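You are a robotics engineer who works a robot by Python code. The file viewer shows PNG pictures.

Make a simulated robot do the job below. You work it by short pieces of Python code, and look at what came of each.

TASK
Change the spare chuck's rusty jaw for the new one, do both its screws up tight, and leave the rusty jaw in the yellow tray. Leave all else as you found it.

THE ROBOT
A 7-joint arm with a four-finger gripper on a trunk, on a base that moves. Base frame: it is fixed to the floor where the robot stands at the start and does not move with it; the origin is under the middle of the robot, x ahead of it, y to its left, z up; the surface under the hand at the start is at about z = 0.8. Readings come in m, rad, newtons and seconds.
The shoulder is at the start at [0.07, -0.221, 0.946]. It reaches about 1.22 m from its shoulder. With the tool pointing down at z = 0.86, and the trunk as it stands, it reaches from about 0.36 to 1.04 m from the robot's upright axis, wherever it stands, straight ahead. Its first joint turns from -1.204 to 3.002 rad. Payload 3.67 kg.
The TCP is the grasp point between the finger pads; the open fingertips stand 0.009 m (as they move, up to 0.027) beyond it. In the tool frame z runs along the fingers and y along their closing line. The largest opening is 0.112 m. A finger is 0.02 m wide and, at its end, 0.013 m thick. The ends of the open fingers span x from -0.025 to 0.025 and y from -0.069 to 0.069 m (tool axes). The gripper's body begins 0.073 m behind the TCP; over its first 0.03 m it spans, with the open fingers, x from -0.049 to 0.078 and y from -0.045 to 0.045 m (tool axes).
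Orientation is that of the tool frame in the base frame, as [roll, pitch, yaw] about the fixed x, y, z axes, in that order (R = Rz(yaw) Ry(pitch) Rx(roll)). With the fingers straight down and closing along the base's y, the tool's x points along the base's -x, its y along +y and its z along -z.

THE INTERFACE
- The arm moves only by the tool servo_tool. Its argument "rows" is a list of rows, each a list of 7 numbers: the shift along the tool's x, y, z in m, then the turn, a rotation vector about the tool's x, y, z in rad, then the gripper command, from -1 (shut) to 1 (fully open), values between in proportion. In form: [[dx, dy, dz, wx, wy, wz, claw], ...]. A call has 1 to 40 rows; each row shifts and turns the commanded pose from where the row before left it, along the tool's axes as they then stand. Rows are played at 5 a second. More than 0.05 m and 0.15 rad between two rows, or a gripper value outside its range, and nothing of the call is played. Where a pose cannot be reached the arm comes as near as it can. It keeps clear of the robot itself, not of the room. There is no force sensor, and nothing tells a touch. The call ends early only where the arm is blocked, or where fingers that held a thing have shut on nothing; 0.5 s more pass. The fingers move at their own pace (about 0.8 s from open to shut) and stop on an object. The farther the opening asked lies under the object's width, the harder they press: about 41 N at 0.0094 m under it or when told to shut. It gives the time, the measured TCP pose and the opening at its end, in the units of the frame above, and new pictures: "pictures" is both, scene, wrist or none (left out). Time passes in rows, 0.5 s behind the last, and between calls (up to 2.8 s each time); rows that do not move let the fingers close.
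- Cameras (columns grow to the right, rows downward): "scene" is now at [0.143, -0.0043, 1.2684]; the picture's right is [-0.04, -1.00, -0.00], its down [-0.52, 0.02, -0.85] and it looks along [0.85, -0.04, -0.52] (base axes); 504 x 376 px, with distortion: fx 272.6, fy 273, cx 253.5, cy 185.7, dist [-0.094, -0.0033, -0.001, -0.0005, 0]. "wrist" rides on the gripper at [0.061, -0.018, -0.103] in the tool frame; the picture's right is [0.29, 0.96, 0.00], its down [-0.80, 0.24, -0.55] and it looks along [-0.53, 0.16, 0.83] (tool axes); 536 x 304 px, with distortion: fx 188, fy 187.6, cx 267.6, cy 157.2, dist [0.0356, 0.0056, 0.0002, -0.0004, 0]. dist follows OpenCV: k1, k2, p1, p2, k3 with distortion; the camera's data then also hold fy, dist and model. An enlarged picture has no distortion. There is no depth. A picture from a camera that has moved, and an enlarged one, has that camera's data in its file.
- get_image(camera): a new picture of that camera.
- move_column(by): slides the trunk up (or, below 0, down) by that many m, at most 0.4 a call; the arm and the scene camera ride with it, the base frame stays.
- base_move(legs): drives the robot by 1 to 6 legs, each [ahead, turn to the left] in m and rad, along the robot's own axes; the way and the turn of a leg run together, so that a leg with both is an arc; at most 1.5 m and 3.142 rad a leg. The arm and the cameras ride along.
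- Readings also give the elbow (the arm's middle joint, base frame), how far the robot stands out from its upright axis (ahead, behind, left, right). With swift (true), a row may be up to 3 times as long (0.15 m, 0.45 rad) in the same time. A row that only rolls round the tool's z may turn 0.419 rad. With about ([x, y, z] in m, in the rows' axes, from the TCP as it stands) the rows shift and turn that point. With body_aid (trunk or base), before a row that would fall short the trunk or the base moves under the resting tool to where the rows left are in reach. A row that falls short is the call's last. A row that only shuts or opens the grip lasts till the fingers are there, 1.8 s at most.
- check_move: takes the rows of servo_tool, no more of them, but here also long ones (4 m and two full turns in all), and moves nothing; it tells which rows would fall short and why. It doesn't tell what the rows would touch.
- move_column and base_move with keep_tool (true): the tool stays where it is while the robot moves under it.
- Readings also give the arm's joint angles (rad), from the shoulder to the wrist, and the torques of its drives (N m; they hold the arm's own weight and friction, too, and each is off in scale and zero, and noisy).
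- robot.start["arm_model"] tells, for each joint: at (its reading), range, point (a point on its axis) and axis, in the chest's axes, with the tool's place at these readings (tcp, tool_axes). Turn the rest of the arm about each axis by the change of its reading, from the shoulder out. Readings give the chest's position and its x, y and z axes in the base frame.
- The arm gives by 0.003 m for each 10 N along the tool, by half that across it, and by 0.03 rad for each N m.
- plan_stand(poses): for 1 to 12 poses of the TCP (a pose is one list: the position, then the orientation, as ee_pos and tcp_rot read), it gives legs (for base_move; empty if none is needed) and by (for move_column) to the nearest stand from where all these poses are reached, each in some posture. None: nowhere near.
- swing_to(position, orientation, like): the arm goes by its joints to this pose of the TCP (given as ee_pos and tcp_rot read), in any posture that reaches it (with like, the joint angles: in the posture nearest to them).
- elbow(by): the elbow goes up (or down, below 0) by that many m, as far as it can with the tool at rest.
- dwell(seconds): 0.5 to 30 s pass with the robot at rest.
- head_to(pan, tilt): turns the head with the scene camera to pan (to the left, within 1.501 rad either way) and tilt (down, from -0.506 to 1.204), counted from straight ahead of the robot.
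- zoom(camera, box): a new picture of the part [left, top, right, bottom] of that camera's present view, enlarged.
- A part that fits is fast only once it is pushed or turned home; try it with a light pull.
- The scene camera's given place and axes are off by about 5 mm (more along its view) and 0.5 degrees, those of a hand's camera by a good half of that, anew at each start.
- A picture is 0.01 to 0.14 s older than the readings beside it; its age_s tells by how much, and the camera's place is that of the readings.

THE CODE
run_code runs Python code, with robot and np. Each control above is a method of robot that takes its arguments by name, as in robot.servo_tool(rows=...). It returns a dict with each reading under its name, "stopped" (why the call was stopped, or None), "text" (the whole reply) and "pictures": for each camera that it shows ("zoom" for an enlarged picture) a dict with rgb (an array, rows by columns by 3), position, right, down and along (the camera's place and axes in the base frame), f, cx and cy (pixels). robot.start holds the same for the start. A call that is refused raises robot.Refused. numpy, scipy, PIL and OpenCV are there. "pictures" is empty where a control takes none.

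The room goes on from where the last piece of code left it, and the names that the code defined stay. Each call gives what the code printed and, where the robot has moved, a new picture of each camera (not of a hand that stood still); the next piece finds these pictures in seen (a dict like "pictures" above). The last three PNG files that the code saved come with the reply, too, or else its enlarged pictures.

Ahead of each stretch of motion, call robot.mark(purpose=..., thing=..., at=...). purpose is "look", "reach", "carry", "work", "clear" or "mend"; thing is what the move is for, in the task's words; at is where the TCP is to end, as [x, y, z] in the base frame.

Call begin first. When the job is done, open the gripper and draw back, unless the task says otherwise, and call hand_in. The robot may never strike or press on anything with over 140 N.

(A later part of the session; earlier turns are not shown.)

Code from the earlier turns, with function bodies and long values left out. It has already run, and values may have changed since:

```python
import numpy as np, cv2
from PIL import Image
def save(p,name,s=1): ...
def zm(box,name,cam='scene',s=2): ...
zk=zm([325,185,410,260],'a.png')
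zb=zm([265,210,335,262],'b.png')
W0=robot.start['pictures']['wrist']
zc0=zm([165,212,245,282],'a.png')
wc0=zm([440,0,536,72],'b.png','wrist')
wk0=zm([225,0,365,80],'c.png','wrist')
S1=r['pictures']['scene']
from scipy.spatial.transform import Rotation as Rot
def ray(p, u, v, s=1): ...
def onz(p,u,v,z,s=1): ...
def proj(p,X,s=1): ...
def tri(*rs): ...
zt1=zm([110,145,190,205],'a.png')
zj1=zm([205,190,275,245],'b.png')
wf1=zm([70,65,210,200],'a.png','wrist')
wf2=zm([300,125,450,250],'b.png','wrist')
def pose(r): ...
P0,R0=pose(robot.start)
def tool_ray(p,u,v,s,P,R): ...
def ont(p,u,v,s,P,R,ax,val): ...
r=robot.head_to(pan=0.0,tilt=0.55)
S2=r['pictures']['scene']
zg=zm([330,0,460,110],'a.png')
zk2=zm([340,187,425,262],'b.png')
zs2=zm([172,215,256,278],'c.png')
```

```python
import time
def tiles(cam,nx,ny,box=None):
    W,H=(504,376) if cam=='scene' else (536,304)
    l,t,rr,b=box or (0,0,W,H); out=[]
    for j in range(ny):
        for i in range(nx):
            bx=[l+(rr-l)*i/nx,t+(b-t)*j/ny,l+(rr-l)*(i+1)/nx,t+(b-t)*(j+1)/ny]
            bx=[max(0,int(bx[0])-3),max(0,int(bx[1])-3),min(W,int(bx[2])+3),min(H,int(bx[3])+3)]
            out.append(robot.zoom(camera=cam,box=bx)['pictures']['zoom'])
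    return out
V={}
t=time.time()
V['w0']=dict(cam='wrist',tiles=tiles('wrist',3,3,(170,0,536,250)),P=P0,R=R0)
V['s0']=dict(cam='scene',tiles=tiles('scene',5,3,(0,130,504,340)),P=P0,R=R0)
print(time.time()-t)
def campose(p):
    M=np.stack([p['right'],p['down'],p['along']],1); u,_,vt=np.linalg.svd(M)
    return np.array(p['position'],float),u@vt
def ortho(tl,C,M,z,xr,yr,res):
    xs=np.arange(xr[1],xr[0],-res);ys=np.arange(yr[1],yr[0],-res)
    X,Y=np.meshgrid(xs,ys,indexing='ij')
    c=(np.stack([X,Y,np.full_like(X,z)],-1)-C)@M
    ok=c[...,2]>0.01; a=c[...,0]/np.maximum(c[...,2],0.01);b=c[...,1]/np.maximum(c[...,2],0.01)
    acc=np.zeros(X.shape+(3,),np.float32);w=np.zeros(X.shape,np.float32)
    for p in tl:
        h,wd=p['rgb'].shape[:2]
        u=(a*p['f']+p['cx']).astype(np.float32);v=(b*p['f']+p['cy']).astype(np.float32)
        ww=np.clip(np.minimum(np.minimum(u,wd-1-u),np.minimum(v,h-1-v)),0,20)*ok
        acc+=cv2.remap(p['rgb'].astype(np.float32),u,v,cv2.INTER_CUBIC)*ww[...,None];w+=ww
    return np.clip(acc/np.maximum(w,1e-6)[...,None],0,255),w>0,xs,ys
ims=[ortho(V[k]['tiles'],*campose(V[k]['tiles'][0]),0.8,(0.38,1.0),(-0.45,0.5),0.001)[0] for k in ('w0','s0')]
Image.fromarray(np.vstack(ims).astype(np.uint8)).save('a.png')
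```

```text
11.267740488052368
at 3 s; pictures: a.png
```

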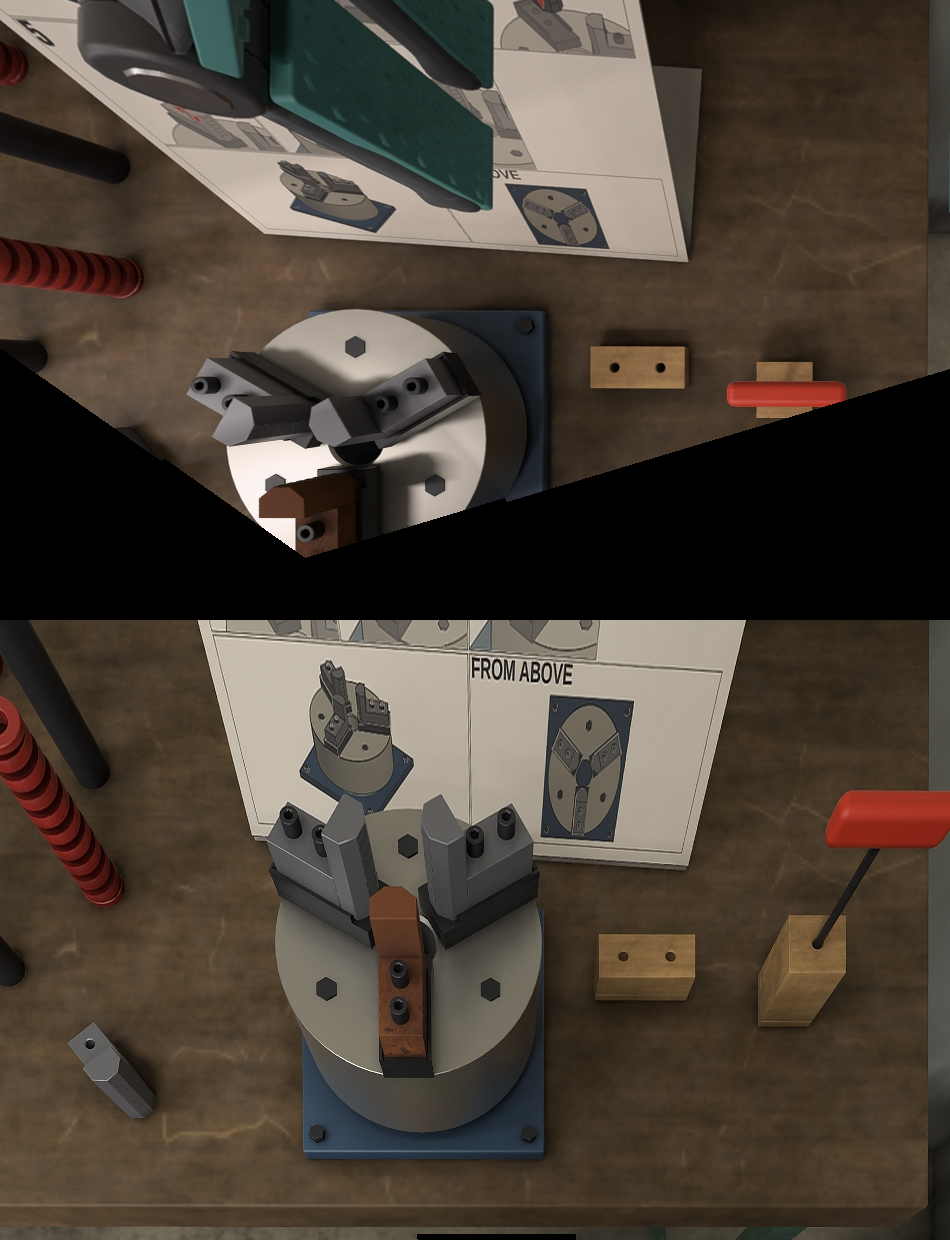

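```python
print('handle',tri(ray(zk2,497,168,2),ray(wk0,310,115,2)))
def Rdown(yaw):
    return Rot.from_euler('xyz',[np.pi,0,yaw]).as_matrix()
def claw(g): return float(np.clip(2*g/0.112-1,-1,1))
CM=dict(P=P0.copy(),R=R0.copy(),yaw=np.pi,g=0.112)
def rows_from(poses,P=None,R=None):
    P=CM['P'] if P is None else P;R=CM['R'] if R is None else R
    rows=[]
    for p,Rn,g in poses:
        rows.append([*map(float,R.T@(p-P)),*map(float,Rot.from_matrix(R.T@Rn).as_rotvec()),claw(g)]);P,R=p,Rn
    return rows
def chk(lst):
    r=robot.check_move(rows=rows_from([(np.array(p),Rdown(y),0.05) for p,y in lst]));print(r['text'])
chk([((0.613,-0.281,0.94),np.pi/2),((0.613,-0.281,1.08),np.pi/2),((0.49,0.07,1.08),1.1),((0.49,0.07,1.04),1.1),((0.49,0.07,1.04),3.1),((0.49,0.07,1.04),5.1),((0.49,0.07,1.04),6.4)])
chk([((0.49,0.07,0.94),np.pi),((0.5,0.37,1.0),np.pi+0.4),((0.535,0.725,0.95),np.pi+1.0),((0.535,0.725,0.84),np.pi+1.2)])
chk([((0.49,0.07,0.94),np.pi+1.5),((0.48,0.07,0.94),2*np.pi),((0.62,-0.12,0.95),2*np.pi),((0.62,-0.12,0.85),2*np.pi)])
```

```text
handle (array([ 0.6127, -0.2824,  0.9333]), [0.0016528589174444029, 0.0016528589174443996])
every row is in reach
would fall short: row 3, 4 (row 3: the arm would meet the robot's body; short by 0.268 m and 0.436 rad; no clear posture reaches the last pose from here; with body_aid the robot looks for a place from which the rows are in reach)
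every row is in reach
at 3 s; pictures: scene, wrist
```

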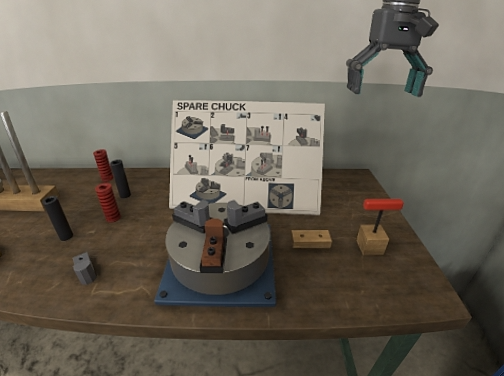

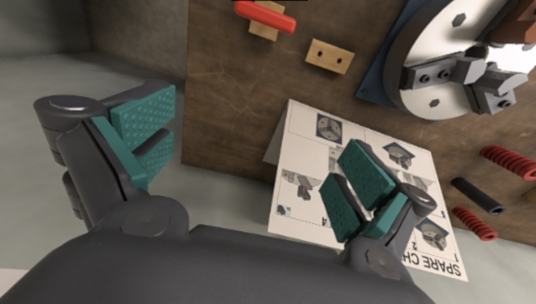

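```python
def ps(p,y): return [*p,np.pi,0,float((y+np.pi)%(2*np.pi)-np.pi)]
allp=[ps((0.613,-0.281,0.94),np.pi/2),ps((0.613,-0.281,1.08),np.pi/2),ps((0.49,0.07,1.08),np.pi),ps((0.475,0.07,0.93),np.pi),ps((0.62,-0.12,0.85),0),ps((0.53,0.37,0.83),0.66+np.pi),ps((0.535,0.725,0.84),np.pi+1.2),ps((0.535,0.725,0.95),np.pi+1.2)]
print(robot.plan_stand(poses=allp)['text'])
print(robot.plan_stand(poses=allp[-2:])['text'])
print(robot.plan_stand(poses=allp[:-2])['text'])
chk([((0.49,0.07,0.99),np.pi),((0.53,0.37,0.98),np.pi+0.66),((0.53,0.37,0.83),np.pi+0.66)])
```

```text
legs: [[0.0, -1.571], [-0.375, 0.0], [0.0, 1.571]]
by: 0.0
legs: [[0.0, 1.25], [0.2372, 0.0], [0.0, -0.988]]
by: 0.0
legs: []
by: 0.0
every row is in reach
at 3 s; pictures: scene, wrist
```

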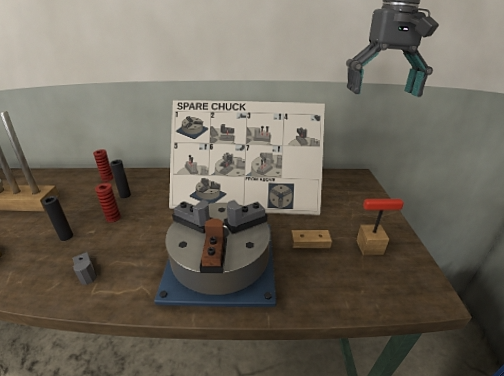

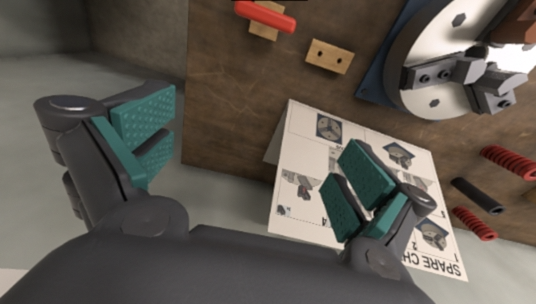

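```python
def rz(a): return Rot.from_euler('z',a).as_matrix()
for h in (0.3,0.4,0.5,0.6):
    pl=[ps(rz(-h)@np.array(q[:3]),q[5]-h) for q in allp]
    pl=[[float(x) for x in q] for q in pl]
    print(h,robot.plan_stand(poses=pl)['text'].replace('\n',' '))
    T=lambda l:[(rz(-h)@np.array(p),y-h) for p,y in l]
    chk(T([((0.613,-0.281,0.94),np.pi/2),((0.613,-0.281,1.08),np.pi/2),((0.49,0.07,1.08),1.1),((0.49,0.07,1.04),1.1),((0.49,0.07,1.04),3.1),((0.49,0.07,1.04),5.1),((0.49,0.07,1.04),6.4)]))
    chk(T([((0.49,0.07,0.93),np.pi),((0.49,0.07,1.0),np.pi),((0.5,0.37,1.0),np.pi+0.4),((0.535,0.725,0.95),np.pi+1.0),((0.535,0.725,0.83),np.pi+1.2)]))
    chk(T([((0.49,0.07,0.94),np.pi+1.5),((0.47,0.07,0.94),2*np.pi),((0.62,-0.12,0.95),2*np.pi),((0.62,-0.165,0.85),2*np.pi)]))
```

```text
0.3 legs: [[0.0, 1.25], [0.2372, 0.0], [0.0, -1.25]] by: 0.0
would fall short: row 3, 4, 5 (row 3: joint 1, 7 at its end (1 is at the shoulder); short by 0.139 m and 0.192 rad; another posture of the arm reaches the last pose; with body_aid the robot looks for a place from which the rows are in reach)
would fall short: row 4, 5 (row 4: the arm would meet the robot's body; short by 0.111 m and 0.192 rad; no clear posture reaches the last pose from here; with body_aid the robot looks for a place from which the rows are in reach)
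every row is in reach
0.4 legs: [[0.0, 1.25], [0.2372, 0.0], [0.0, -1.25]] by: 0.0
would fall short: row 3, 4, 5, 6, 7 (row 3: the arm would meet the robot's body; short by 0.368 m and 0.471 rad; another posture of the arm reaches the last pose; with body_aid the robot looks for a place from which the rows are in reach)
would fall short: row 4, 5 (row 4: the arm would meet the robot's body; short by 0.057 m and 0.087 rad; no clear posture reaches the last pose from here; it does with the tool turned by [0.524, 0.0, 0.0] rad about the base axes; with body_aid the robot looks for a place from which the rows are in reach)
every row is in reach
0.5 legs: [[0.0, 1.107], [0.1677, 0.0], [0.0, -1.107]] by: 0.0
would fall short: row 3, 4, 5, 6, 7 (row 3: the arm would meet the robot's body; short by 0.359 m and 0.471 rad; another posture of the arm reaches the last pose; with body_aid the robot looks for a place from which the rows are in reach)
would fall short: row 4 (row 4: the arm would meet the robot's body; short by 0.011 m and 0.017 rad; no clear posture reaches the last pose from here; it does with the base 0.1 m ahead and 0.0 to the left; it does with the tool turned by [0.262, -0.017, 0.0] rad about the base axes; with body_aid the robot looks for a place from which the rows are in reach)
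every row is in reach
0.6 legs: [[0.0, 1.326], [0.3092, 0.0], [0.0, -1.326]] by: 0.1
would fall short: row 1, 2, 3, 4, 5 (row 1: joint 1, 6 at its end (1 is at the shoulder); short by 0.156 m and 0.646 rad; another posture of the arm reaches the last pose; with body_aid the robot looks for a place from which the rows are in reach)
every row is in reach
every row is in reach
at 3 s; pictures: scene, wrist
```

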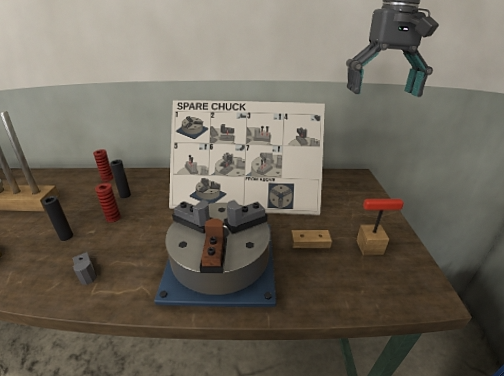

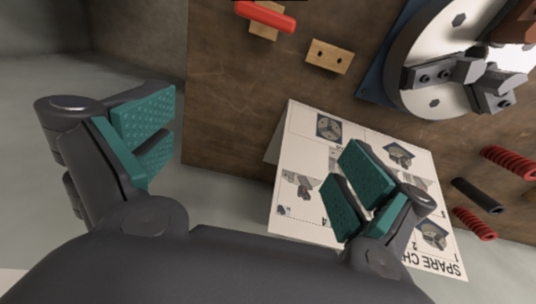

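```python
from scipy.spatial.transform import Slerp
LOG=[]
def show(r):
    P,R=pose(r)
    print('t',r['clock'],'stop',r['stopped'],'P',P,'err mm',(P-CM['P'])*1e3,'rot err',Rot.from_matrix(R@CM['R'].T).as_rotvec(),'gap',r['finger_gap'])
    print('   q',r['joint angles'],'tau',r['joint torques'],'chest',r['chest position'],'base',r['robot x, y, heading'])
def play(poses,yaw,quiet=False):
    global last
    for k in range(0,len(poses),40):
        ch=poses[k:k+40]
        r=robot.servo_tool(rows=rows_from(ch))
        CM.update(P=ch[-1][0].copy(),R=ch[-1][1].copy(),g=ch[-1][2],yaw=yaw)
        last=r;LOG.append((dict(CM),{k:v for k,v in r.items() if k!='pictures'}))
        if r['stopped']: print(r['text']);break
    if not quiet: show(r)
    return r
def ease(n):
    t=np.arange(1,n+1)/n
    return 0.5*t+0.5*(3*t**2-2*t**3)
def path(pts,yaw=None,g=None,v=0.035,w=0.115,blend=0.03,hold=0,Rf=None):
    pts=[CM['P']]+[np.array(p,float) for p in pts]
    yaw=CM['yaw'] if yaw is None else yaw; g=CM['g'] if g is None else g
    D=[pts[0]]
    for i in range(1,len(pts)-1):
        a,b,c=pts[i-1:i+2];la,lc=np.linalg.norm(a-b),np.linalg.norm(c-b)
        A=b+(a-b)/la*min(blend,la/2);C=b+(c-b)/lc*min(blend,lc/2)
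        D+=[(1-t)**2*A+2*t*(1-t)*b+t*t*C for t in np.linspace(0,1,12)]
    D=np.array(D+[pts[-1]]);s=np.r_[0,np.cumsum(np.linalg.norm(np.diff(D,axis=0),axis=1)+1e-12)]
    n=int(max(1,np.ceil(s[-1]/v),np.ceil(abs(yaw-CM['yaw'])/w)))
    t0=Rot.from_matrix(Rdown(CM['yaw']).T@CM['R']).as_rotvec(); t1=t0 if Rf is None else np.array(Rf,float)
    out=[(np.array([np.interp(e*s[-1],s,D[:,k]) for k in range(3)]),Rdown(CM['yaw']+e*(yaw-CM['yaw']))@Rot.from_rotvec(t0+e*(t1-t0)).as_matrix(),CM['g']+e*(g-CM['g'])) for e in ease(n)]
    return out+[out[-1]]*hold,yaw
def go(pts,**k): return play(*path(pts,**k))
def grip(g,n=1): return play([(CM['P'],CM['R'],g)]*n,CM['yaw'])
def view(name,cam,nx,ny,box=None):
    P,R=pose(last);V[name]=dict(cam=cam,tiles=tiles(cam,nx,ny,box),P=P,R=R,Pc=CM['P'].copy(),Rc=CM['R'].copy(),q=last['joint angles'])
robot.mark(purpose='reach',thing='hex key',at=[0.613,-0.283,0.945])
go([(0.613,-0.283,1.01)],yaw=np.pi/2,g=0.05)
view('w1','wrist',4,3,(0,0,536,240))
im=ortho(V['w1']['tiles'],*campose(V['w1']['tiles'][0]),0.8,(0.38,1.0),(-0.5,0.1),0.001)[0]
Image.fromarray(im.astype(np.uint8)).save('a.png')
zg1=zm([345,120,445,225],'b.png')
```

```text
t 6.2 stop None P [ 0.6144 -0.28    1.0103] err mm [1.4 3.  0.3] rot err [ 0.002  -0.0002 -0.0032] gap 0.0491
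   q [2.915, -0.276, -0.344, 1.965, 0.379, -1.079, 1.096] tau [26.86, 3.47, -6.75, -13.75, -0.19, -0.23, 0.07] chest [-0.0, -0.0002, 0.9459] base [0.0028, 0.0015, 0.0]
at 6 s; pictures: scene, wrist, a.png, b.png
```

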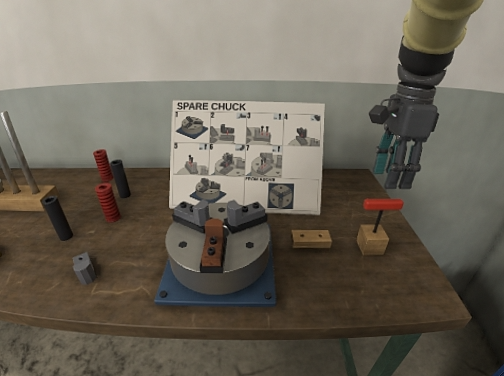

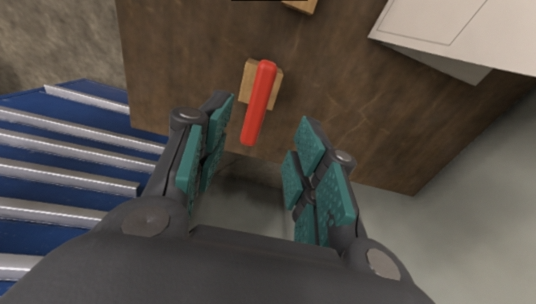

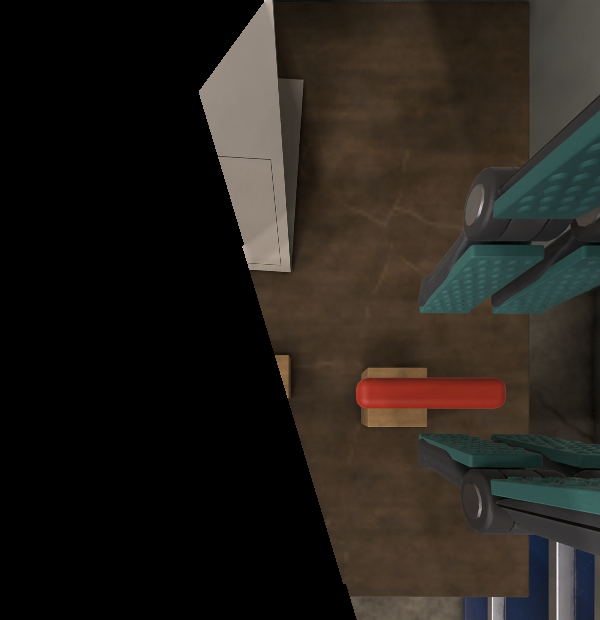

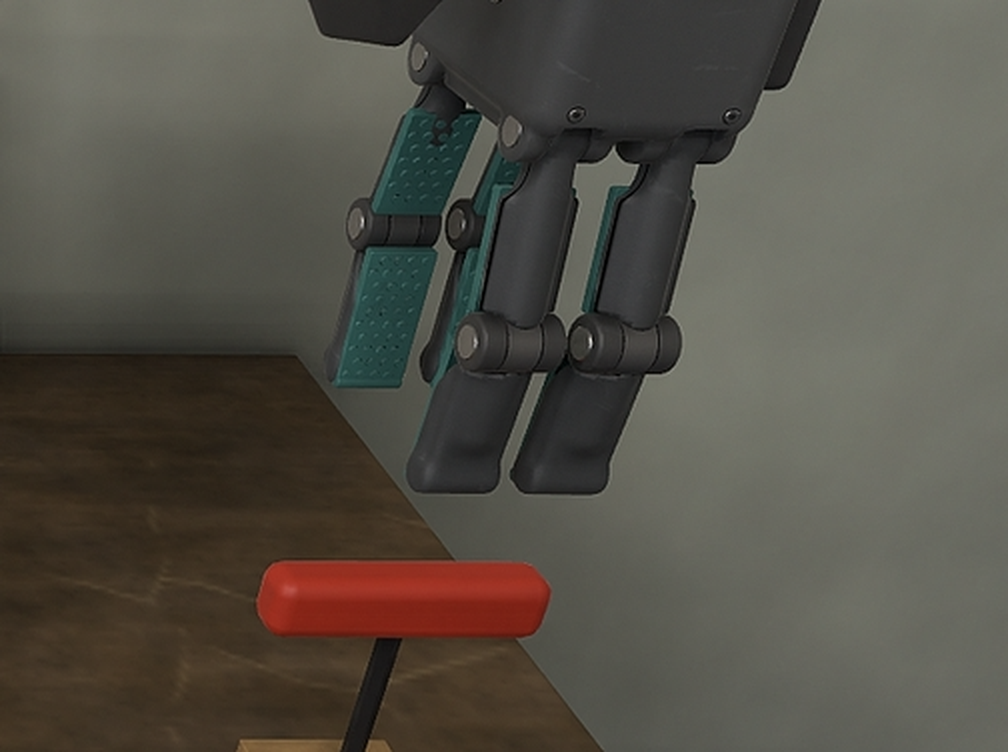

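```python
from scipy.optimize import least_squares
CAL=dict(wrist=np.zeros(6),scene=np.zeros(6),zt=0.8,pn={})
def fix(C,M,d): return C+M@d[:3],M@Rot.from_rotvec(d[3:]).as_matrix()
def vpose(k,cal=None):
    cal=cal or CAL;v=V[k];C,M=fix(*campose(v['tiles'][0]),cal[v['cam']])
    n=cal['pn'].get(k)
    if n is not None:
        Q=Rot.from_rotvec(n[3:]).as_matrix();c=v['P'] if v['cam']=='wrist' else C
        C=c+Q@(C-c)+n[:3];M=Q@M
    return C,M
XR,YR,RES=(0.41,1.0),(-0.42,0.65),0.0005
def prep(k):
    im,ok,xs,ys=ortho(V[k]['tiles'],*vpose(k),CAL['zt'],XR,YR,RES)
    b=cv2.GaussianBlur(im,(0,0),1.5)+1
    m=ok&(b[...,0]/b[...,1]>1.12)&(b[...,0]/b[...,1]<1.6)&(b[...,1]/b[...,2]>1.15)&(b[...,0]>25)&(b[...,0]<135)
    m=cv2.morphologyEx(m.astype(np.uint8),cv2.MORPH_CLOSE,np.ones((5,5),np.uint8))
    # blank the wooden blocks
    C,M=vpose(k)
    for (x0,x1,y0,y1,zt) in [(0.61,0.66,-0.192,-0.09,0.83),(0.58,0.645,-0.313,-0.25,0.86),(0.45,0.57,0.045,0.095,0.945)]:
        pts=np.array([[x,y,z] for x in (x0,x1) for y in (y0,y1) for z in (0.8,zt)])
        q=C+(pts-C)*((CAL['zt']-C[2])/(pts[:,2]-C[2]))[:,None]
        if C[2]>zt+0.01: cv2.fillConvexPoly(m,cv2.convexHull(np.stack([(YR[1]-q[:,1])/RES,(XR[1]-q[:,0])/RES],1).astype(np.int32)),0)
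    m=cv2.erode(m,np.ones((9,9),np.uint8)).astype(np.float32)
    g=np.log(im.mean(2)+3)
    hp=(cv2.GaussianBlur(g*m,(0,0),1.5)/(cv2.GaussianBlur(m,(0,0),1.5)+1e-6)-cv2.GaussianBlur(g*m,(0,0),7)/(cv2.GaussianBlur(m,(0,0),7)+1e-6))*m
    return hp.astype(np.float32),m,vpose(k)
MT={}
def match(a,b,S=30,H=36,step=50,thr=0.6):
    A,ma,(Ca,Ma)=prep(a);B,mb,(Cb,Mb)=prep(b);out=[];sh=[]
    for i in range(H+S,A.shape[0]-H-S,step):
        for j in range(H+S,A.shape[1]-H-S,step):
            if ma[i-H:i+H+1,j-H:j+H+1].mean()<0.98 or mb[i-H:i+H+1,j-H:j+H+1].mean()<0.95: continue
            c=cv2.matchTemplate(B[i-H-S:i+H+S+1,j-H-S:j+H+S+1],A[i-H:i+H+1,j-H:j+H+1],cv2.TM_CCOEFF_NORMED)
            y,x=np.unravel_index(c.argmax(),c.shape)
            if c[y,x]<thr or min(x,y)==0 or max(x,y)==2*S: continue
            dy=y-S+0.5*(c[y-1,x]-c[y+1,x])/(c[y-1,x]-2*c[y,x]+c[y+1,x]);dx=x-S+0.5*(c[y,x-1]-c[y,x+1])/(c[y,x-1]-2*c[y,x]+c[y,x+1])
            Xa=np.array([XR[1]-i*RES,YR[1]-j*RES,CAL['zt']]);Xb=Xa-np.array([dy,dx,0])*RES
            out.append(np.r_[Ma.T@(Xa-Ca),Mb.T@(Xb-Cb),c[y,x]]);sh.append((Xb-Xa)[:2]*1e3)
    if len(out)>3: MT[(a,b)]=np.array(out)
    print(a,b,len(out),np.median(sh,0) if sh else None,np.std(sh,0) if sh else None)
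match('w0','s0',S=40);match('w1','s0',S=40);match('w0','w1',S=40)
wf3=zm([150,50,370,250],'a.png','wrist')
wf4=zm([190,50,340,135],'b.png','wrist')
```

```text
w0 s0 83 [12.1949  2.4993] [3.8823 7.6394]
w1 s0 16 [14.0917  2.9622] [1.5448 0.6455]
w0 w1 68 [-10.9898  -1.3829] [0.301  0.3067]
at 6 s; pictures: a.png, b.png
```

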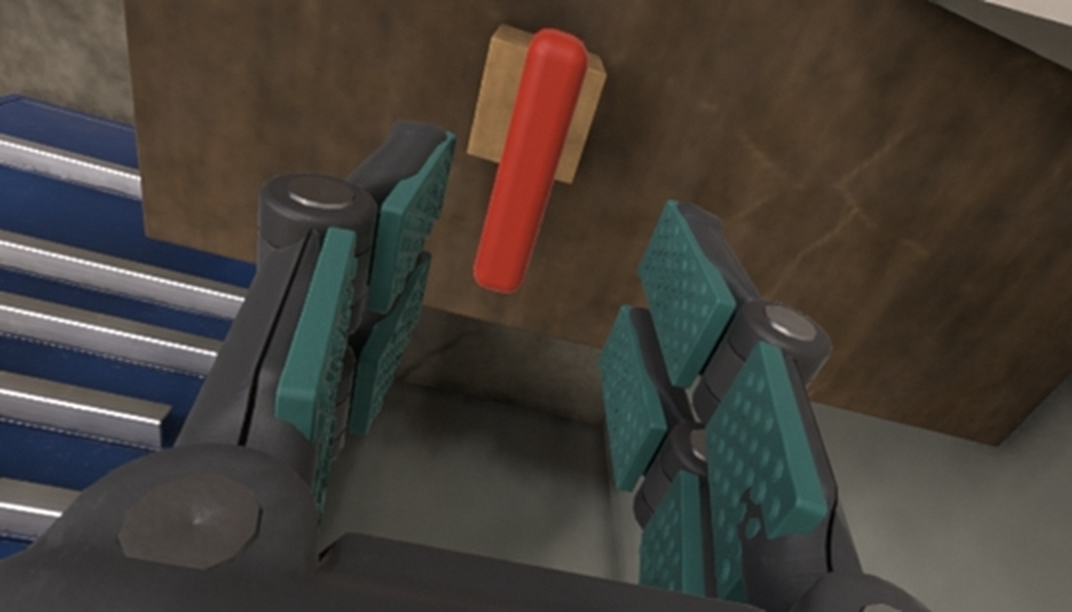

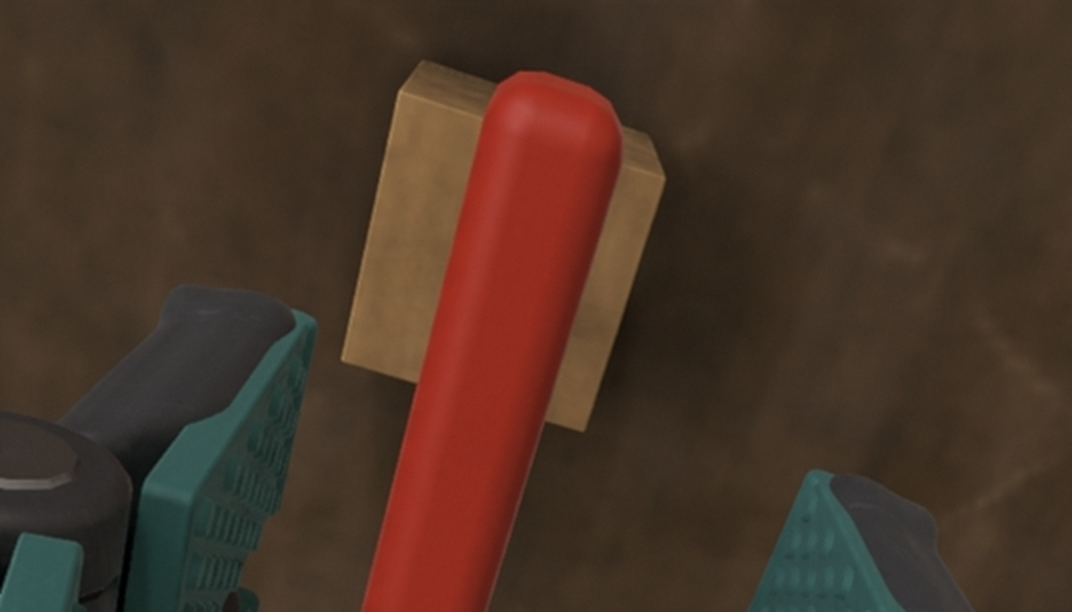

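```python
def cray(p,u,v,s=2):
    u=(u+0.5)/s-0.5; v=(v+0.5)/s-0.5
    r=np.array([(u-p['cx'])/p['f'],(v-p['cy'])/p['f'],1.]);return r/np.linalg.norm(r)
OBS={}
def ob(name,k,p,u,v,s=2,sig=1.5): OBS.setdefault(name,{})[k]=(cray(p,u,v,s),sig/s/p['f'])
for n,l in dict(KBfl=[('s0',zk2,267,368),('w0',wk0,387,300),('w1',wf4,665,178)],KBfr=[('s0',zk2,470,369),('w0',wk0,183,230),('w1',wf4,584,432)],KBnl=[('s0',zk2,341,511),('w0',wk0,457,47),('w1',wf4,399,93)],KBnr=[('s0',zk2,559,511),('w1',wf4,341,360)],
   SI=[('s0',zs2,502,282),('w0',wc0,956,119)],HR=[('s0',zs2,930,352),('w0',wc0,323,166)],Nr=[('s0',zs2,614,131),('w0',wc0,890,202)],Nl=[('s0',zs2,406,131),('w0',wc0,1034,267)]).items():
    for o in l: ob(n,*o)
# tool-fixed features; G = [capx, ky0,kz0, ky1,kz1, bx,by,bz, xo,xi, dy, zt1]
TOB=[]
def tob(f,k,p,u,v,sig=3): TOB.append((f,k,cray(p,u,v),sig/2/p['f']))
for sg,k,p,u,v in [(-1,'w0',wf1,238,178),(1,'w0',wf2,748,330),(1,'s0',zg,230,498),(-1,'s0',zg,667,499)]: tob(lambda G,sg=sg:[G[0],sg*G[1],G[2]],k,p,u,v,4)
V['s1']=dict(cam='scene',tiles=[zg1],P=V['w1']['P'],R=V['w1']['R'])
for sg,k,p,u,v in [(-1,'w1',wf3,321,192),(1,'w1',wf3,790,323),(1,'s1',zg1,356,223),(-1,'s1',zg1,466,341)]: tob(lambda G,sg=sg:[G[0],sg*G[3],G[4]],k,p,u,v)
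for sg,k,p,u,v in [(-1,'w1',wf3,197,517),(1,'s0',zg,394,367),(-1,'s0',zg,578,368),(-1,'s1',zg1,511,133),(1,'s1',zg1,419,57)]: tob(lambda G,sg=sg:[G[5],sg*G[6],G[7]],k,p,u,v)
for sx,ix,sg,p,u,v in [(1,8,-1,wf1,682,93),(1,9,-1,wf1,678,238),(-1,9,-1,wf1,675,303),(-1,8,-1,wf1,670,415),(1,8,1,wf2,433,67),(1,9,1,wf2,362,180),(-1,9,1,wf2,328,235),(-1,8,1,wf2,273,325)]: tob(lambda G,sx=sx,ix=ix,sg=sg:[sx*G[ix],sg*(0.056+G[10]),0.009],'w0',p,u,v,4)
for sx,ix,sg,k,p,u,v in [(1,8,-1,'w1',wf3,455,134),(1,8,1,'w1',wf3,671,201),(1,9,1,'w1',wf3,640,268),(-1,9,1,'w1',wf3,624,306),(-1,8,1,'w1',wf3,599,362),(1,8,1,'s1',zg1,337,387),(1,9,1,'s1',zg1,401,387)]: tob(lambda G,sx=sx,ix=ix,sg=sg:[sx*G[ix],sg*(0.02455+G[10]),G[11]],k,p,u,v)
G=np.array([0.028,0.065,-0.04,0.035,-0.025,0.028,0.03,-0.08,0.025,0.005,0.0,0.026])
PAIR={'s0':'w0','s1':'w1'}
def toolpose(k,cal):
    k=PAIR.get(k,k);v=V[k];n=cal['pn'].get(k,np.zeros(6))
    return v['P']+n[:3],Rot.from_rotvec(n[3:]).as_matrix()@v['R']
SIGP={}
def BA(verbose=True,sp=0.0004,sr=0.001):
    global CAL,G
    ks=sorted({k for ab in MT for k in ab}|{k for o in OBS.values() for k in o}|{t[1] for t in TOB})
    def un(x): return dict(wrist=x[:6],scene=x[6:12],zt=x[12],pn={k:x[25+6*i:31+6*i] for i,k in enumerate(ks)}),x[13:25]
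    def res(x,parts=False):
        cal,G=un(x);ps={k:vpose(k,cal) for k in ks};out={}
        out['prior']=np.r_[x[:3]/0.004,x[3:6]/0.008,x[6:9]/0.008,x[9:12]/0.012,np.concatenate([cal['pn'][k]/SIGP.get(k,np.array([sp]*3+[sr]*3)) for k in ks])]
        for (a,b),m in MT.items():
            X=[]
            for k,d in ((a,m[:,:3]),(b,m[:,3:6])):
                C,M=ps[k];d=d@M.T;X.append(C+d*((cal['zt']-C[2])/d[:,2])[:,None])
            e=(X[0]-X[1])[:,:2]/0.0003;n2=(e**2).sum(1,keepdims=True)+1e-12
            out[a+b]=(e*np.sqrt(np.log1p(n2)/n2)).ravel()
        for n,o in OBS.items():
            if len(o)<2: continue
            X,_=tri(*[(ps[k][0],ps[k][1]@d) for k,(d,s) in o.items()])
            out[n]=np.concatenate([np.cross((X-ps[k][0])/np.linalg.norm(X-ps[k][0]),ps[k][1]@d)/s for k,(d,s) in o.items()])
        e=[];tp={k:toolpose(k,cal) for k in {t[1] for t in TOB}}
        for f,k,d,s in TOB:
            P,R=tp[k];X=P+R@np.array(f(G));C,M=ps[k];u=M.T@(X-C);e.append((u/np.linalg.norm(u)-d)/s)
        out['tool']=np.concatenate(e)
        return out if parts else np.concatenate(list(out.values()))
    x0=np.r_[CAL['wrist'],CAL['scene'],CAL['zt'],G,np.concatenate([CAL['pn'].get(k,np.zeros(6)) for k in ks])]
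    s=least_squares(res,x0,x_scale=1e-3,max_nfev=40)
    CAL,G=un(s.x);sd=np.sqrt(np.diag(np.linalg.inv(s.jac.T@s.jac)))
    if verbose:
        print('wrist',CAL['wrist']*1e3,'+-',sd[:6]*1e3);print('scene',CAL['scene']*1e3,'+-',sd[6:12]*1e3);print('zt',CAL['zt'],sd[12],'G',G)
        for k in ks: print(k,np.round(CAL['pn'][k]*1e3,2))
        print({k:round(float(np.sqrt((v**2).mean())),2) for k,v in res(s.x,True).items()})
def pt(n): 
    return tri(*[(vpose(k)[0],vpose(k)[1]@d) for k,(d,s) in OBS[n].items()])
MT.clear();BA(False)
match('w0','s0',S=10);match('w1','s0',S=10);match('w0','w1',S=10);BA()
for n in OBS: print(n,pt(n))
def wray(k,p,u,v,s=2):
    C,M=vpose(k);return C,M@cray(p,u,v,s)
def wz(k,p,u,v,z,s=2):
    o,r=wray(k,p,u,v,s);return o+r*(z-o[2])/r[2]
print('handle',tri(wray('s0',zk2,497,168),wray('w0',wk0,310,115)))
```

```text
Traceback (most recent call last):
  File "code15", line 55, in <module>
    MT.clear();BA(False)
               ~~^^^^^^^
  File "code15", line 48, in BA
    CAL,G=un(s.x);sd=np.sqrt(np.diag(np.linalg.inv(s.jac.T@s.jac)))
                                     ~~~~~~~~~~~~~^^^^^^^^^^^^^^^
numpy.linalg.LinAlgError: Singular matrix
at 6 s; pictures: none, as the robot has not moved
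```

```python
CAL['zt']=0.8
match('w0','s0',S=14);match('w1','s0',S=14);match('w0','w1',S=14);BA(False)
match('w0','s0',S=6);match('w1','s0',S=6);match('w0','w1',S=6);BA()
for n in OBS: print(n,pt(n))
def wray(k,p,u,v,s=2):
    C,M=vpose(k);return C,M@cray(p,u,v,s)
def wz(k,p,u,v,z,s=2):
    o,r=wray(k,p,u,v,s);return o+r*(z-o[2])/r[2]
print('handle',tri(wray('s0',zk2,497,168),wray('w0',wk0,310,115)))
```

```text
w0 s0 69 [-1.7442  3.3007] [0.7356 1.3859]
w1 s0 75 [0.5984 0.8105] [0.617  0.8707]
w0 w1 74 [-2.4157  2.0687] [1.1701 0.7936]
w0 s0 115 [0.0549 0.0198] [0.1436 0.1563]
w1 s0 76 [-0.0059  0.0118] [0.1092 0.0959]
w0 w1 82 [-0.0032 -0.0018] [0.0709 0.132 ]
wrist [ 6.0701 -2.4972 -1.2216  3.568   1.9833 -3.0328] +- [0.2528 0.2569 0.7329 0.8069 1.5907 2.1582]
scene [-0.3713  7.4078  7.6631 -5.6814  4.2954 -5.244 ] +- [1.6426 1.0119 2.0335 0.9509 2.4038 1.6926]
zt 0.7994605033006077 0.0014745009807581185 G [ 0.0253  0.0707 -0.0383  0.0377 -0.0229  0.0254  0.0289 -0.0772  0.0246
  0.0053  0.0001  0.0252]
s0 [-0.16 -0.19 -0.17 -0.13  0.75 -0.91]
s1 [ 0.17  0.19  0.14  0.09 -0.71  0.9 ]
w0 [ 0.19 -0.41 -0.12 -0.31  0.06  1.46]
w1 [-0.2   0.41  0.14 -0.25 -0.94 -1.23]
{'prior': 0.68, 'w0s0': 0.33, 'w1s0': 0.31, 'w0w1': 0.3, 'KBfl': 0.39, 'KBfr': 0.31, 'KBnl': 0.51, 'KBnr': 0.07, 'SI': 0.27, 'HR': 0.17, 'Nr': 0.75, 'Nl': 0.06, 'tool': 1.13}
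KBfl (array([ 0.6313, -0.2547,  0.849 ]), [0.0002410508737119538, 0.0002822295218354737, 0.00021268887062606147])
KBfr (array([ 0.6318, -0.3043,  0.8486]), [0.00019397588024464476, 0.0002993637029588794, 0.00011068694688805563])
KBnl (array([ 0.5819, -0.2549,  0.8488]), [7.891465899021416e-05, 0.00034024465306105707, 0.00037492273961540036])
KBnr (array([ 0.582 , -0.3042,  0.8489]), [3.9561349210303506e-05, 3.956134921028459e-05])
SI (array([0.5033, 0.0693, 0.9241]), [0.00013711747986646636, 0.000137117479866341])
HR (array([0.5288, 0.0046, 0.8852]), [9.303109804800111e-05, 9.303109804806657e-05])
Nr (array([0.5199, 0.0532, 0.94  ]), [0.00037708622708047785, 0.00037708622708043773])
Nl (array([0.5196, 0.0849, 0.9397]), [3.2994705167854735e-05, 3.299470516797371e-05])
handle (array([ 0.6064, -0.2799,  0.9267]), [0.0001302861821219934, 0.00013028618212185595])
at 6 s; pictures: none, as the robot has not moved
```

```python
OFF=np.array([0.0012,0.003,0.0003])   # measured minus commanded
CM['P']=CM['P']+OFF
KEY=np.array([0.6066,-0.2798,0.935])
robot.mark(purpose='reach',thing='hex key',at=KEY.tolist())
go([KEY+[0,0,0.035],KEY],g=0.034,v=0.02)
view('w2','wrist',4,2,(0,0,536,200))
wf5=zm([170,40,370,230],'a.png','wrist')
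zg2=zm([345,170,435,258],'b.png')
```

```text
t 7.5 stop None P [ 0.6052 -0.2817  0.933 ] err mm [-1.4 -1.9 -2. ] rot err [ 0.005   0.001  -0.0012] gap 0.0339
   q [2.852, -0.257, -0.316, 2.061, 0.417, -0.92, 1.066] tau [28.97, 2.06, -5.26, -13.35, -0.04, -0.06, 0.11] chest [-0.0002, -0.0003, 0.9459] base [0.0028, 0.0015, 0.0]
at 7 s; pictures: scene, wrist, a.png, b.png
```

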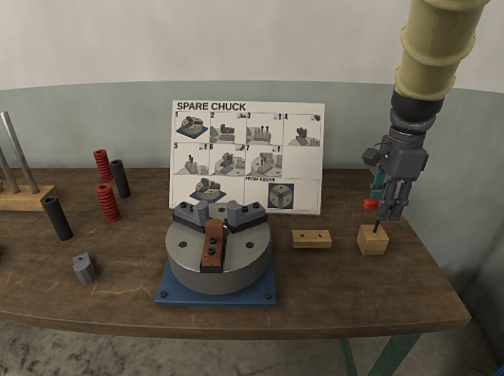

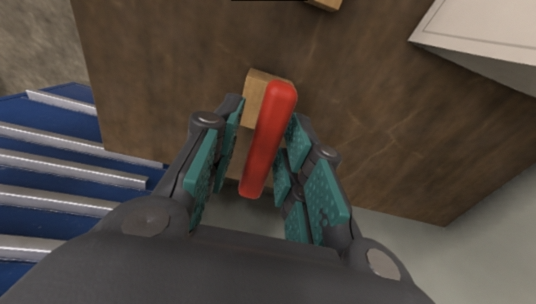

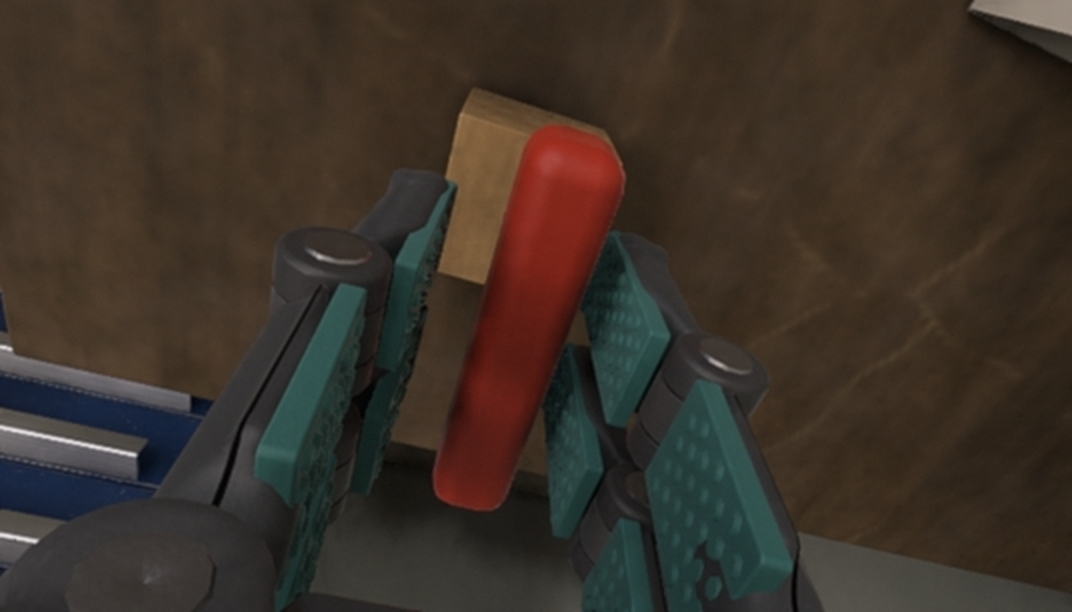

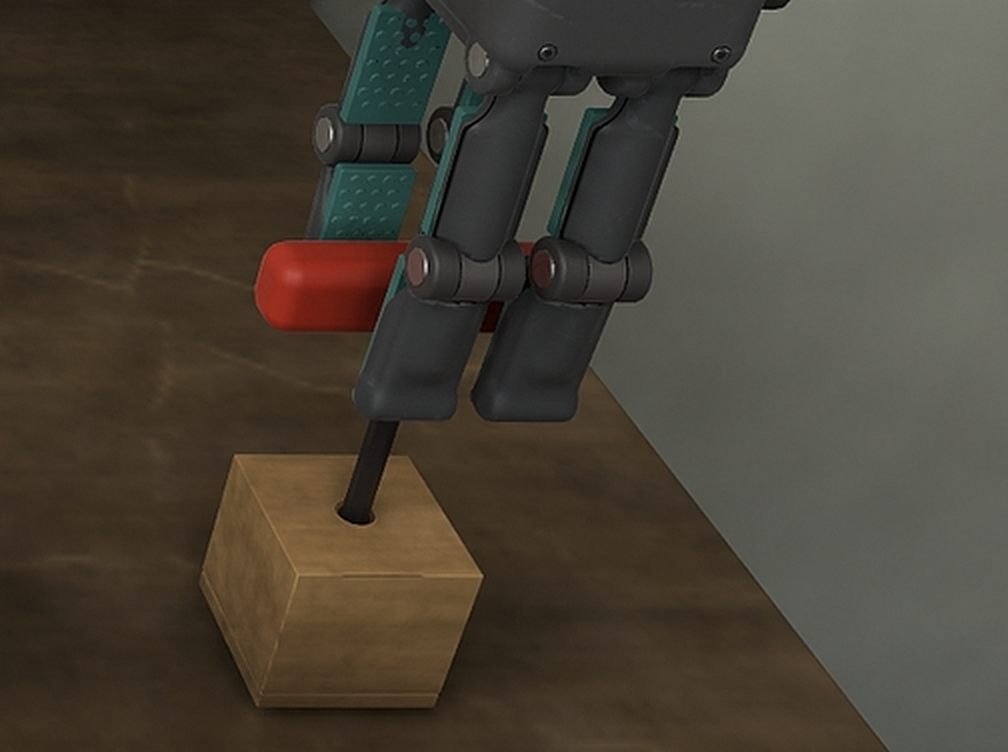

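```python
ob('KBnl','w2',wf5,461,113);ob('KBnr','w2',wf5,437,271,sig=3)
V['s2']=dict(cam='scene',tiles=[zg2],P=V['w2']['P'],R=V['w2']['R']);PAIR['s2']='w2'
for n,u,v in [('KBfl',234,455),('KBfr',407,456),('KBnl',298,575),('KBnr',484,576)]: ob(n,'s2',zg2,u,v)
tob(lambda G:[G[5],-G[6],G[7]],'s2',zg2,479,61)
match('w1','w2',S=10);match('w0','w2',S=10);match('w2','s0',S=10);BA()
print((pt('KBfl')[0]+pt('KBnr')[0])/2,'handle',tri(wray('s0',zk2,497,168),wray('w0',wk0,310,115)),toolpose('w2',CAL)[0])
AM=robot.start['arm_model']
def fk(q,chest=(0,0,0.946),jac=False):
    Rm=np.eye(3);t=np.zeros(3);ax=[];pp=[]
    for i in range(7):
        a=np.array(AM['axis'][i]);a/=np.linalg.norm(a);p=np.array(AM['point'][i])
        ax.append(Rm@a);pp.append(Rm@p+t)
        Q=Rot.from_rotvec(a*(q[i]-AM['at'][i])).as_matrix();t=t+Rm@(p-Q@p);Rm=Rm@Q
    P=Rm@np.array(AM['tcp'])+t
    if jac: return np.array([np.r_[np.cross(a,P-p),a] for a,p in zip(ax,pp)]).T
    return P+np.array(chest),Rm@np.array(AM['tool_axes']).T
for r in [robot.start]+[l[1] for l in LOG]:
    P,R=fk(r['joint angles'],r['chest position']);Pm,Rm=pose(r);print((P-Pm)*1e3,Rot.from_matrix(R@Rm.T).as_rotvec(),r['chest axes'])
for k in ('w0','w1','w2'):
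    C,M=campose(V[k]['tiles'][0]);print(V[k]['R'].T@(C-V[k]['P']),Rot.from_matrix(V[k]['R'].T@M).as_rotvec())
print(robot.get_image(camera='wrist')['text'])
```

```text
w1 w2 83 [-0.1304  0.9572] [0.909  0.3014]
w0 w2 70 [-0.449   0.9418] [0.5199 0.2947]
w2 s0 67 [-0.0409 -1.0697] [0.97   0.3242]
wrist [ 5.9522 -2.6197 -1.002   2.7593  2.2636 -3.4902] +- [0.2363 0.249  0.6664 0.6683 1.5091 2.1216]
scene [-1.2199  8.4149  6.3156 -5.7378  4.18   -5.1138] +- [1.4637 0.8423 1.5151 0.8477 2.3073 1.6455]
zt 0.7974891658869487 0.0009997422041400626 G [ 0.0251  0.0709 -0.0378  0.0378 -0.0225  0.0256  0.0289 -0.077   0.0246
  0.0053  0.      0.0254]
s0 [-0.08 -0.15 -0.19 -0.19  0.53 -0.69]
s1 [ 0.25  0.27  0.21  0.06 -1.04  1.28]
s2 [-0.17 -0.12 -0.05  0.09  0.55 -0.6 ]
w0 [ 0.38 -0.41 -0.06 -0.45  0.36  1.05]
w1 [ 0.23  0.72 -0.33  0.48 -0.84 -1.59]
w2 [-0.61 -0.31  0.42 -1.07 -0.17  0.78]
{'prior': 0.77, 'w0s0': 0.34, 'w1s0': 0.31, 'w0w1': 0.3, 'w1w2': 0.24, 'w0w2': 0.29, 'w2s0': 0.31, 'KBfl': 0.35, 'KBfr': 0.27, 'KBnl': 0.47, 'KBnr': 1.85, 'SI': 0.24, 'HR': 0.16, 'Nr': 0.72, 'Nl': 0.03, 'tool': 1.13}
[ 0.6079 -0.28    0.8465] handle (array([ 0.6067, -0.28  ,  0.9252]), [0.00013336830141629655, 0.0001333683014162368]) [ 0.6046 -0.282   0.9334]
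[0.4921 1.6281 1.8698] [ 0.0006 -0.0008 -0.0004] [[1.0, 0.0, -0.0001], [0.0, 1.0, 0.0003], [0.0001, -0.0003, 1.0]]
[-1.673  -0.8871  0.4362] [-0.0007  0.0008  0.0018] [[1.0, 0.0, -0.0002], [0.0, 1.0, 0.0002], [0.0002, -0.0002, 1.0]]
[-0.6786  0.2676  0.6255] [-0.0013  0.0024 -0.0009] [[1.0, 0.0, 0.0], [0.0, 1.0, 0.0003], [0.0, -0.0003, 1.0]]
[ 0.0609 -0.0177 -0.1037] [-0.5029 -0.3739  1.2397]
[ 0.0581 -0.0204 -0.1028] [-0.5026 -0.3744  1.2369]
[ 0.0606 -0.0182 -0.1024] [-0.5031 -0.3753  1.241 ]
taken
at 7 s; pictures: none, as the robot has not moved
```

```python
TC=np.array([0.061,-0.018,-0.103]);RC=Rot.from_rotvec([-0.5029,-0.3745,1.2395]).as_matrix()
def tool_of(p):
    C,M=campose(p);R=M@RC.T;return C-R@TC,R
def now(): return tool_of(robot.get_image(camera='wrist')['pictures']['wrist'])
for k in ('w0','w1','w2'): V[k]['P'],V[k]['R']=tool_of(V[k]['tiles'][0])
OBS['KBnr'].pop('w2')
BA()
print((pt('KBfl')[0]+pt('KBnr')[0])/2,'handle',tri(wray('s0',zk2,497,168),wray('w0',wk0,310,115)),toolpose('w2',CAL)[0])
print(now()[0],tool_of(seen['wrist'])[0], Rot.from_matrix(toolpose('w2',CAL)[1]@CM['R'].T).as_rotvec())
```

```text
wrist [ 5.0847 -1.9281 -2.3865  2.6369  3.1969 -4.7685] +- [0.2371 0.2515 0.6686 0.6682 1.5059 2.116 ]
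scene [-0.5482  8.0472  3.769  -6.4082  3.4364 -5.5509] +- [1.4647 0.8431 1.5136 0.8475 2.302  1.6423]
zt 0.7983442913298605 0.0010018506572303629 G [ 0.0266  0.0696 -0.0402  0.038  -0.023   0.0264  0.0282 -0.0776  0.0251
  0.0054  0.0009  0.0266]
s0 [ 0.03 -0.03  0.01 -0.18 -0.1  -0.06]
s1 [-0.02 -0.   -0.01  0.08  0.08 -0.  ]
s2 [-0.    0.03 -0.02  0.06  0.05  0.06]
w0 [-0.13  0.03  0.15 -0.46  0.57  0.97]
w1 [ 0.49  0.53 -0.36  0.44 -0.63 -1.71]
w2 [-0.36 -0.56  0.24 -0.96  0.06  0.68]
{'prior': 0.62, 'w0s0': 0.35, 'w1s0': 0.31, 'w0w1': 0.3, 'w1w2': 0.24, 'w0w2': 0.29, 'w2s0': 0.31, 'KBfl': 0.35, 'KBfr': 0.28, 'KBnl': 0.43, 'KBnr': 0.16, 'SI': 0.24, 'HR': 0.16, 'Nr': 0.71, 'Nl': 0.03, 'tool': 0.26}
[ 0.6065 -0.28    0.8481] handle (array([ 0.6063, -0.2804,  0.9263]), [0.00013000370649435256, 0.00013000370649430849]) [ 0.6046 -0.2828  0.9327]
[ 0.6049 -0.2822  0.9325] [ 0.6049 -0.2822  0.9325] [ 0.0036  0.0009 -0.0022]
at 7 s; pictures: none, as the robot has not moved
```

```python
def show(r):
    P,R=now()
    print('t',r['clock'],'stop',r['stopped'],'P',P,'err mm',np.round((P-CM['P'])*1e3,1),'ee err',np.round((pose(r)[0]-CM['P'])*1e3,1),'rot err',Rot.from_matrix(R@CM['R'].T).as_rotvec(),'gap',r['finger_gap'])
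    print('   q',r['joint angles'],'tau',r['joint torques'],'chest',r['chest position'])
def view(name,cam,nx,ny,box=None):
    P,R=now();V[name]=dict(cam=cam,tiles=tiles(cam,nx,ny,box),P=P,R=R,Pc=CM['P'].copy(),Rc=CM['R'].copy(),q=last['joint angles'])
CM['P']=np.array([0.6048,-0.2826,0.934])
KEY=np.array([0.6064,-0.2803,0.9345])
robot.mark(purpose='reach',thing='hex key',at=KEY.tolist())
play([(KEY,CM['R'],0.028),(KEY,CM['R'],0.023),(KEY,CM['R'],0.018),(KEY,CM['R'],0.0),(KEY,CM['R'],0.0)],CM['yaw'])
wf6=zm([170,40,370,230],'a.png','wrist')
zg3=zm([345,170,435,258],'b.png')
KEYPOSE=now()
```

```text
t 8.9 stop None P [ 0.6067 -0.2793  0.9345] err mm [ 0.3  1.  -0. ] ee err [-0.7  0.8  0.5] rot err [ 0.0023  0.0027 -0.0036] gap 0.0178
   q [2.852, -0.26, -0.312, 2.056, 0.419, -0.923, 1.07] tau [28.47, 2.18, -5.92, -12.62, -0.24, 0.1, -0.02] chest [-0.0001, -0.0002, 0.9459]
at 9 s; pictures: scene, wrist, a.png, b.png
```

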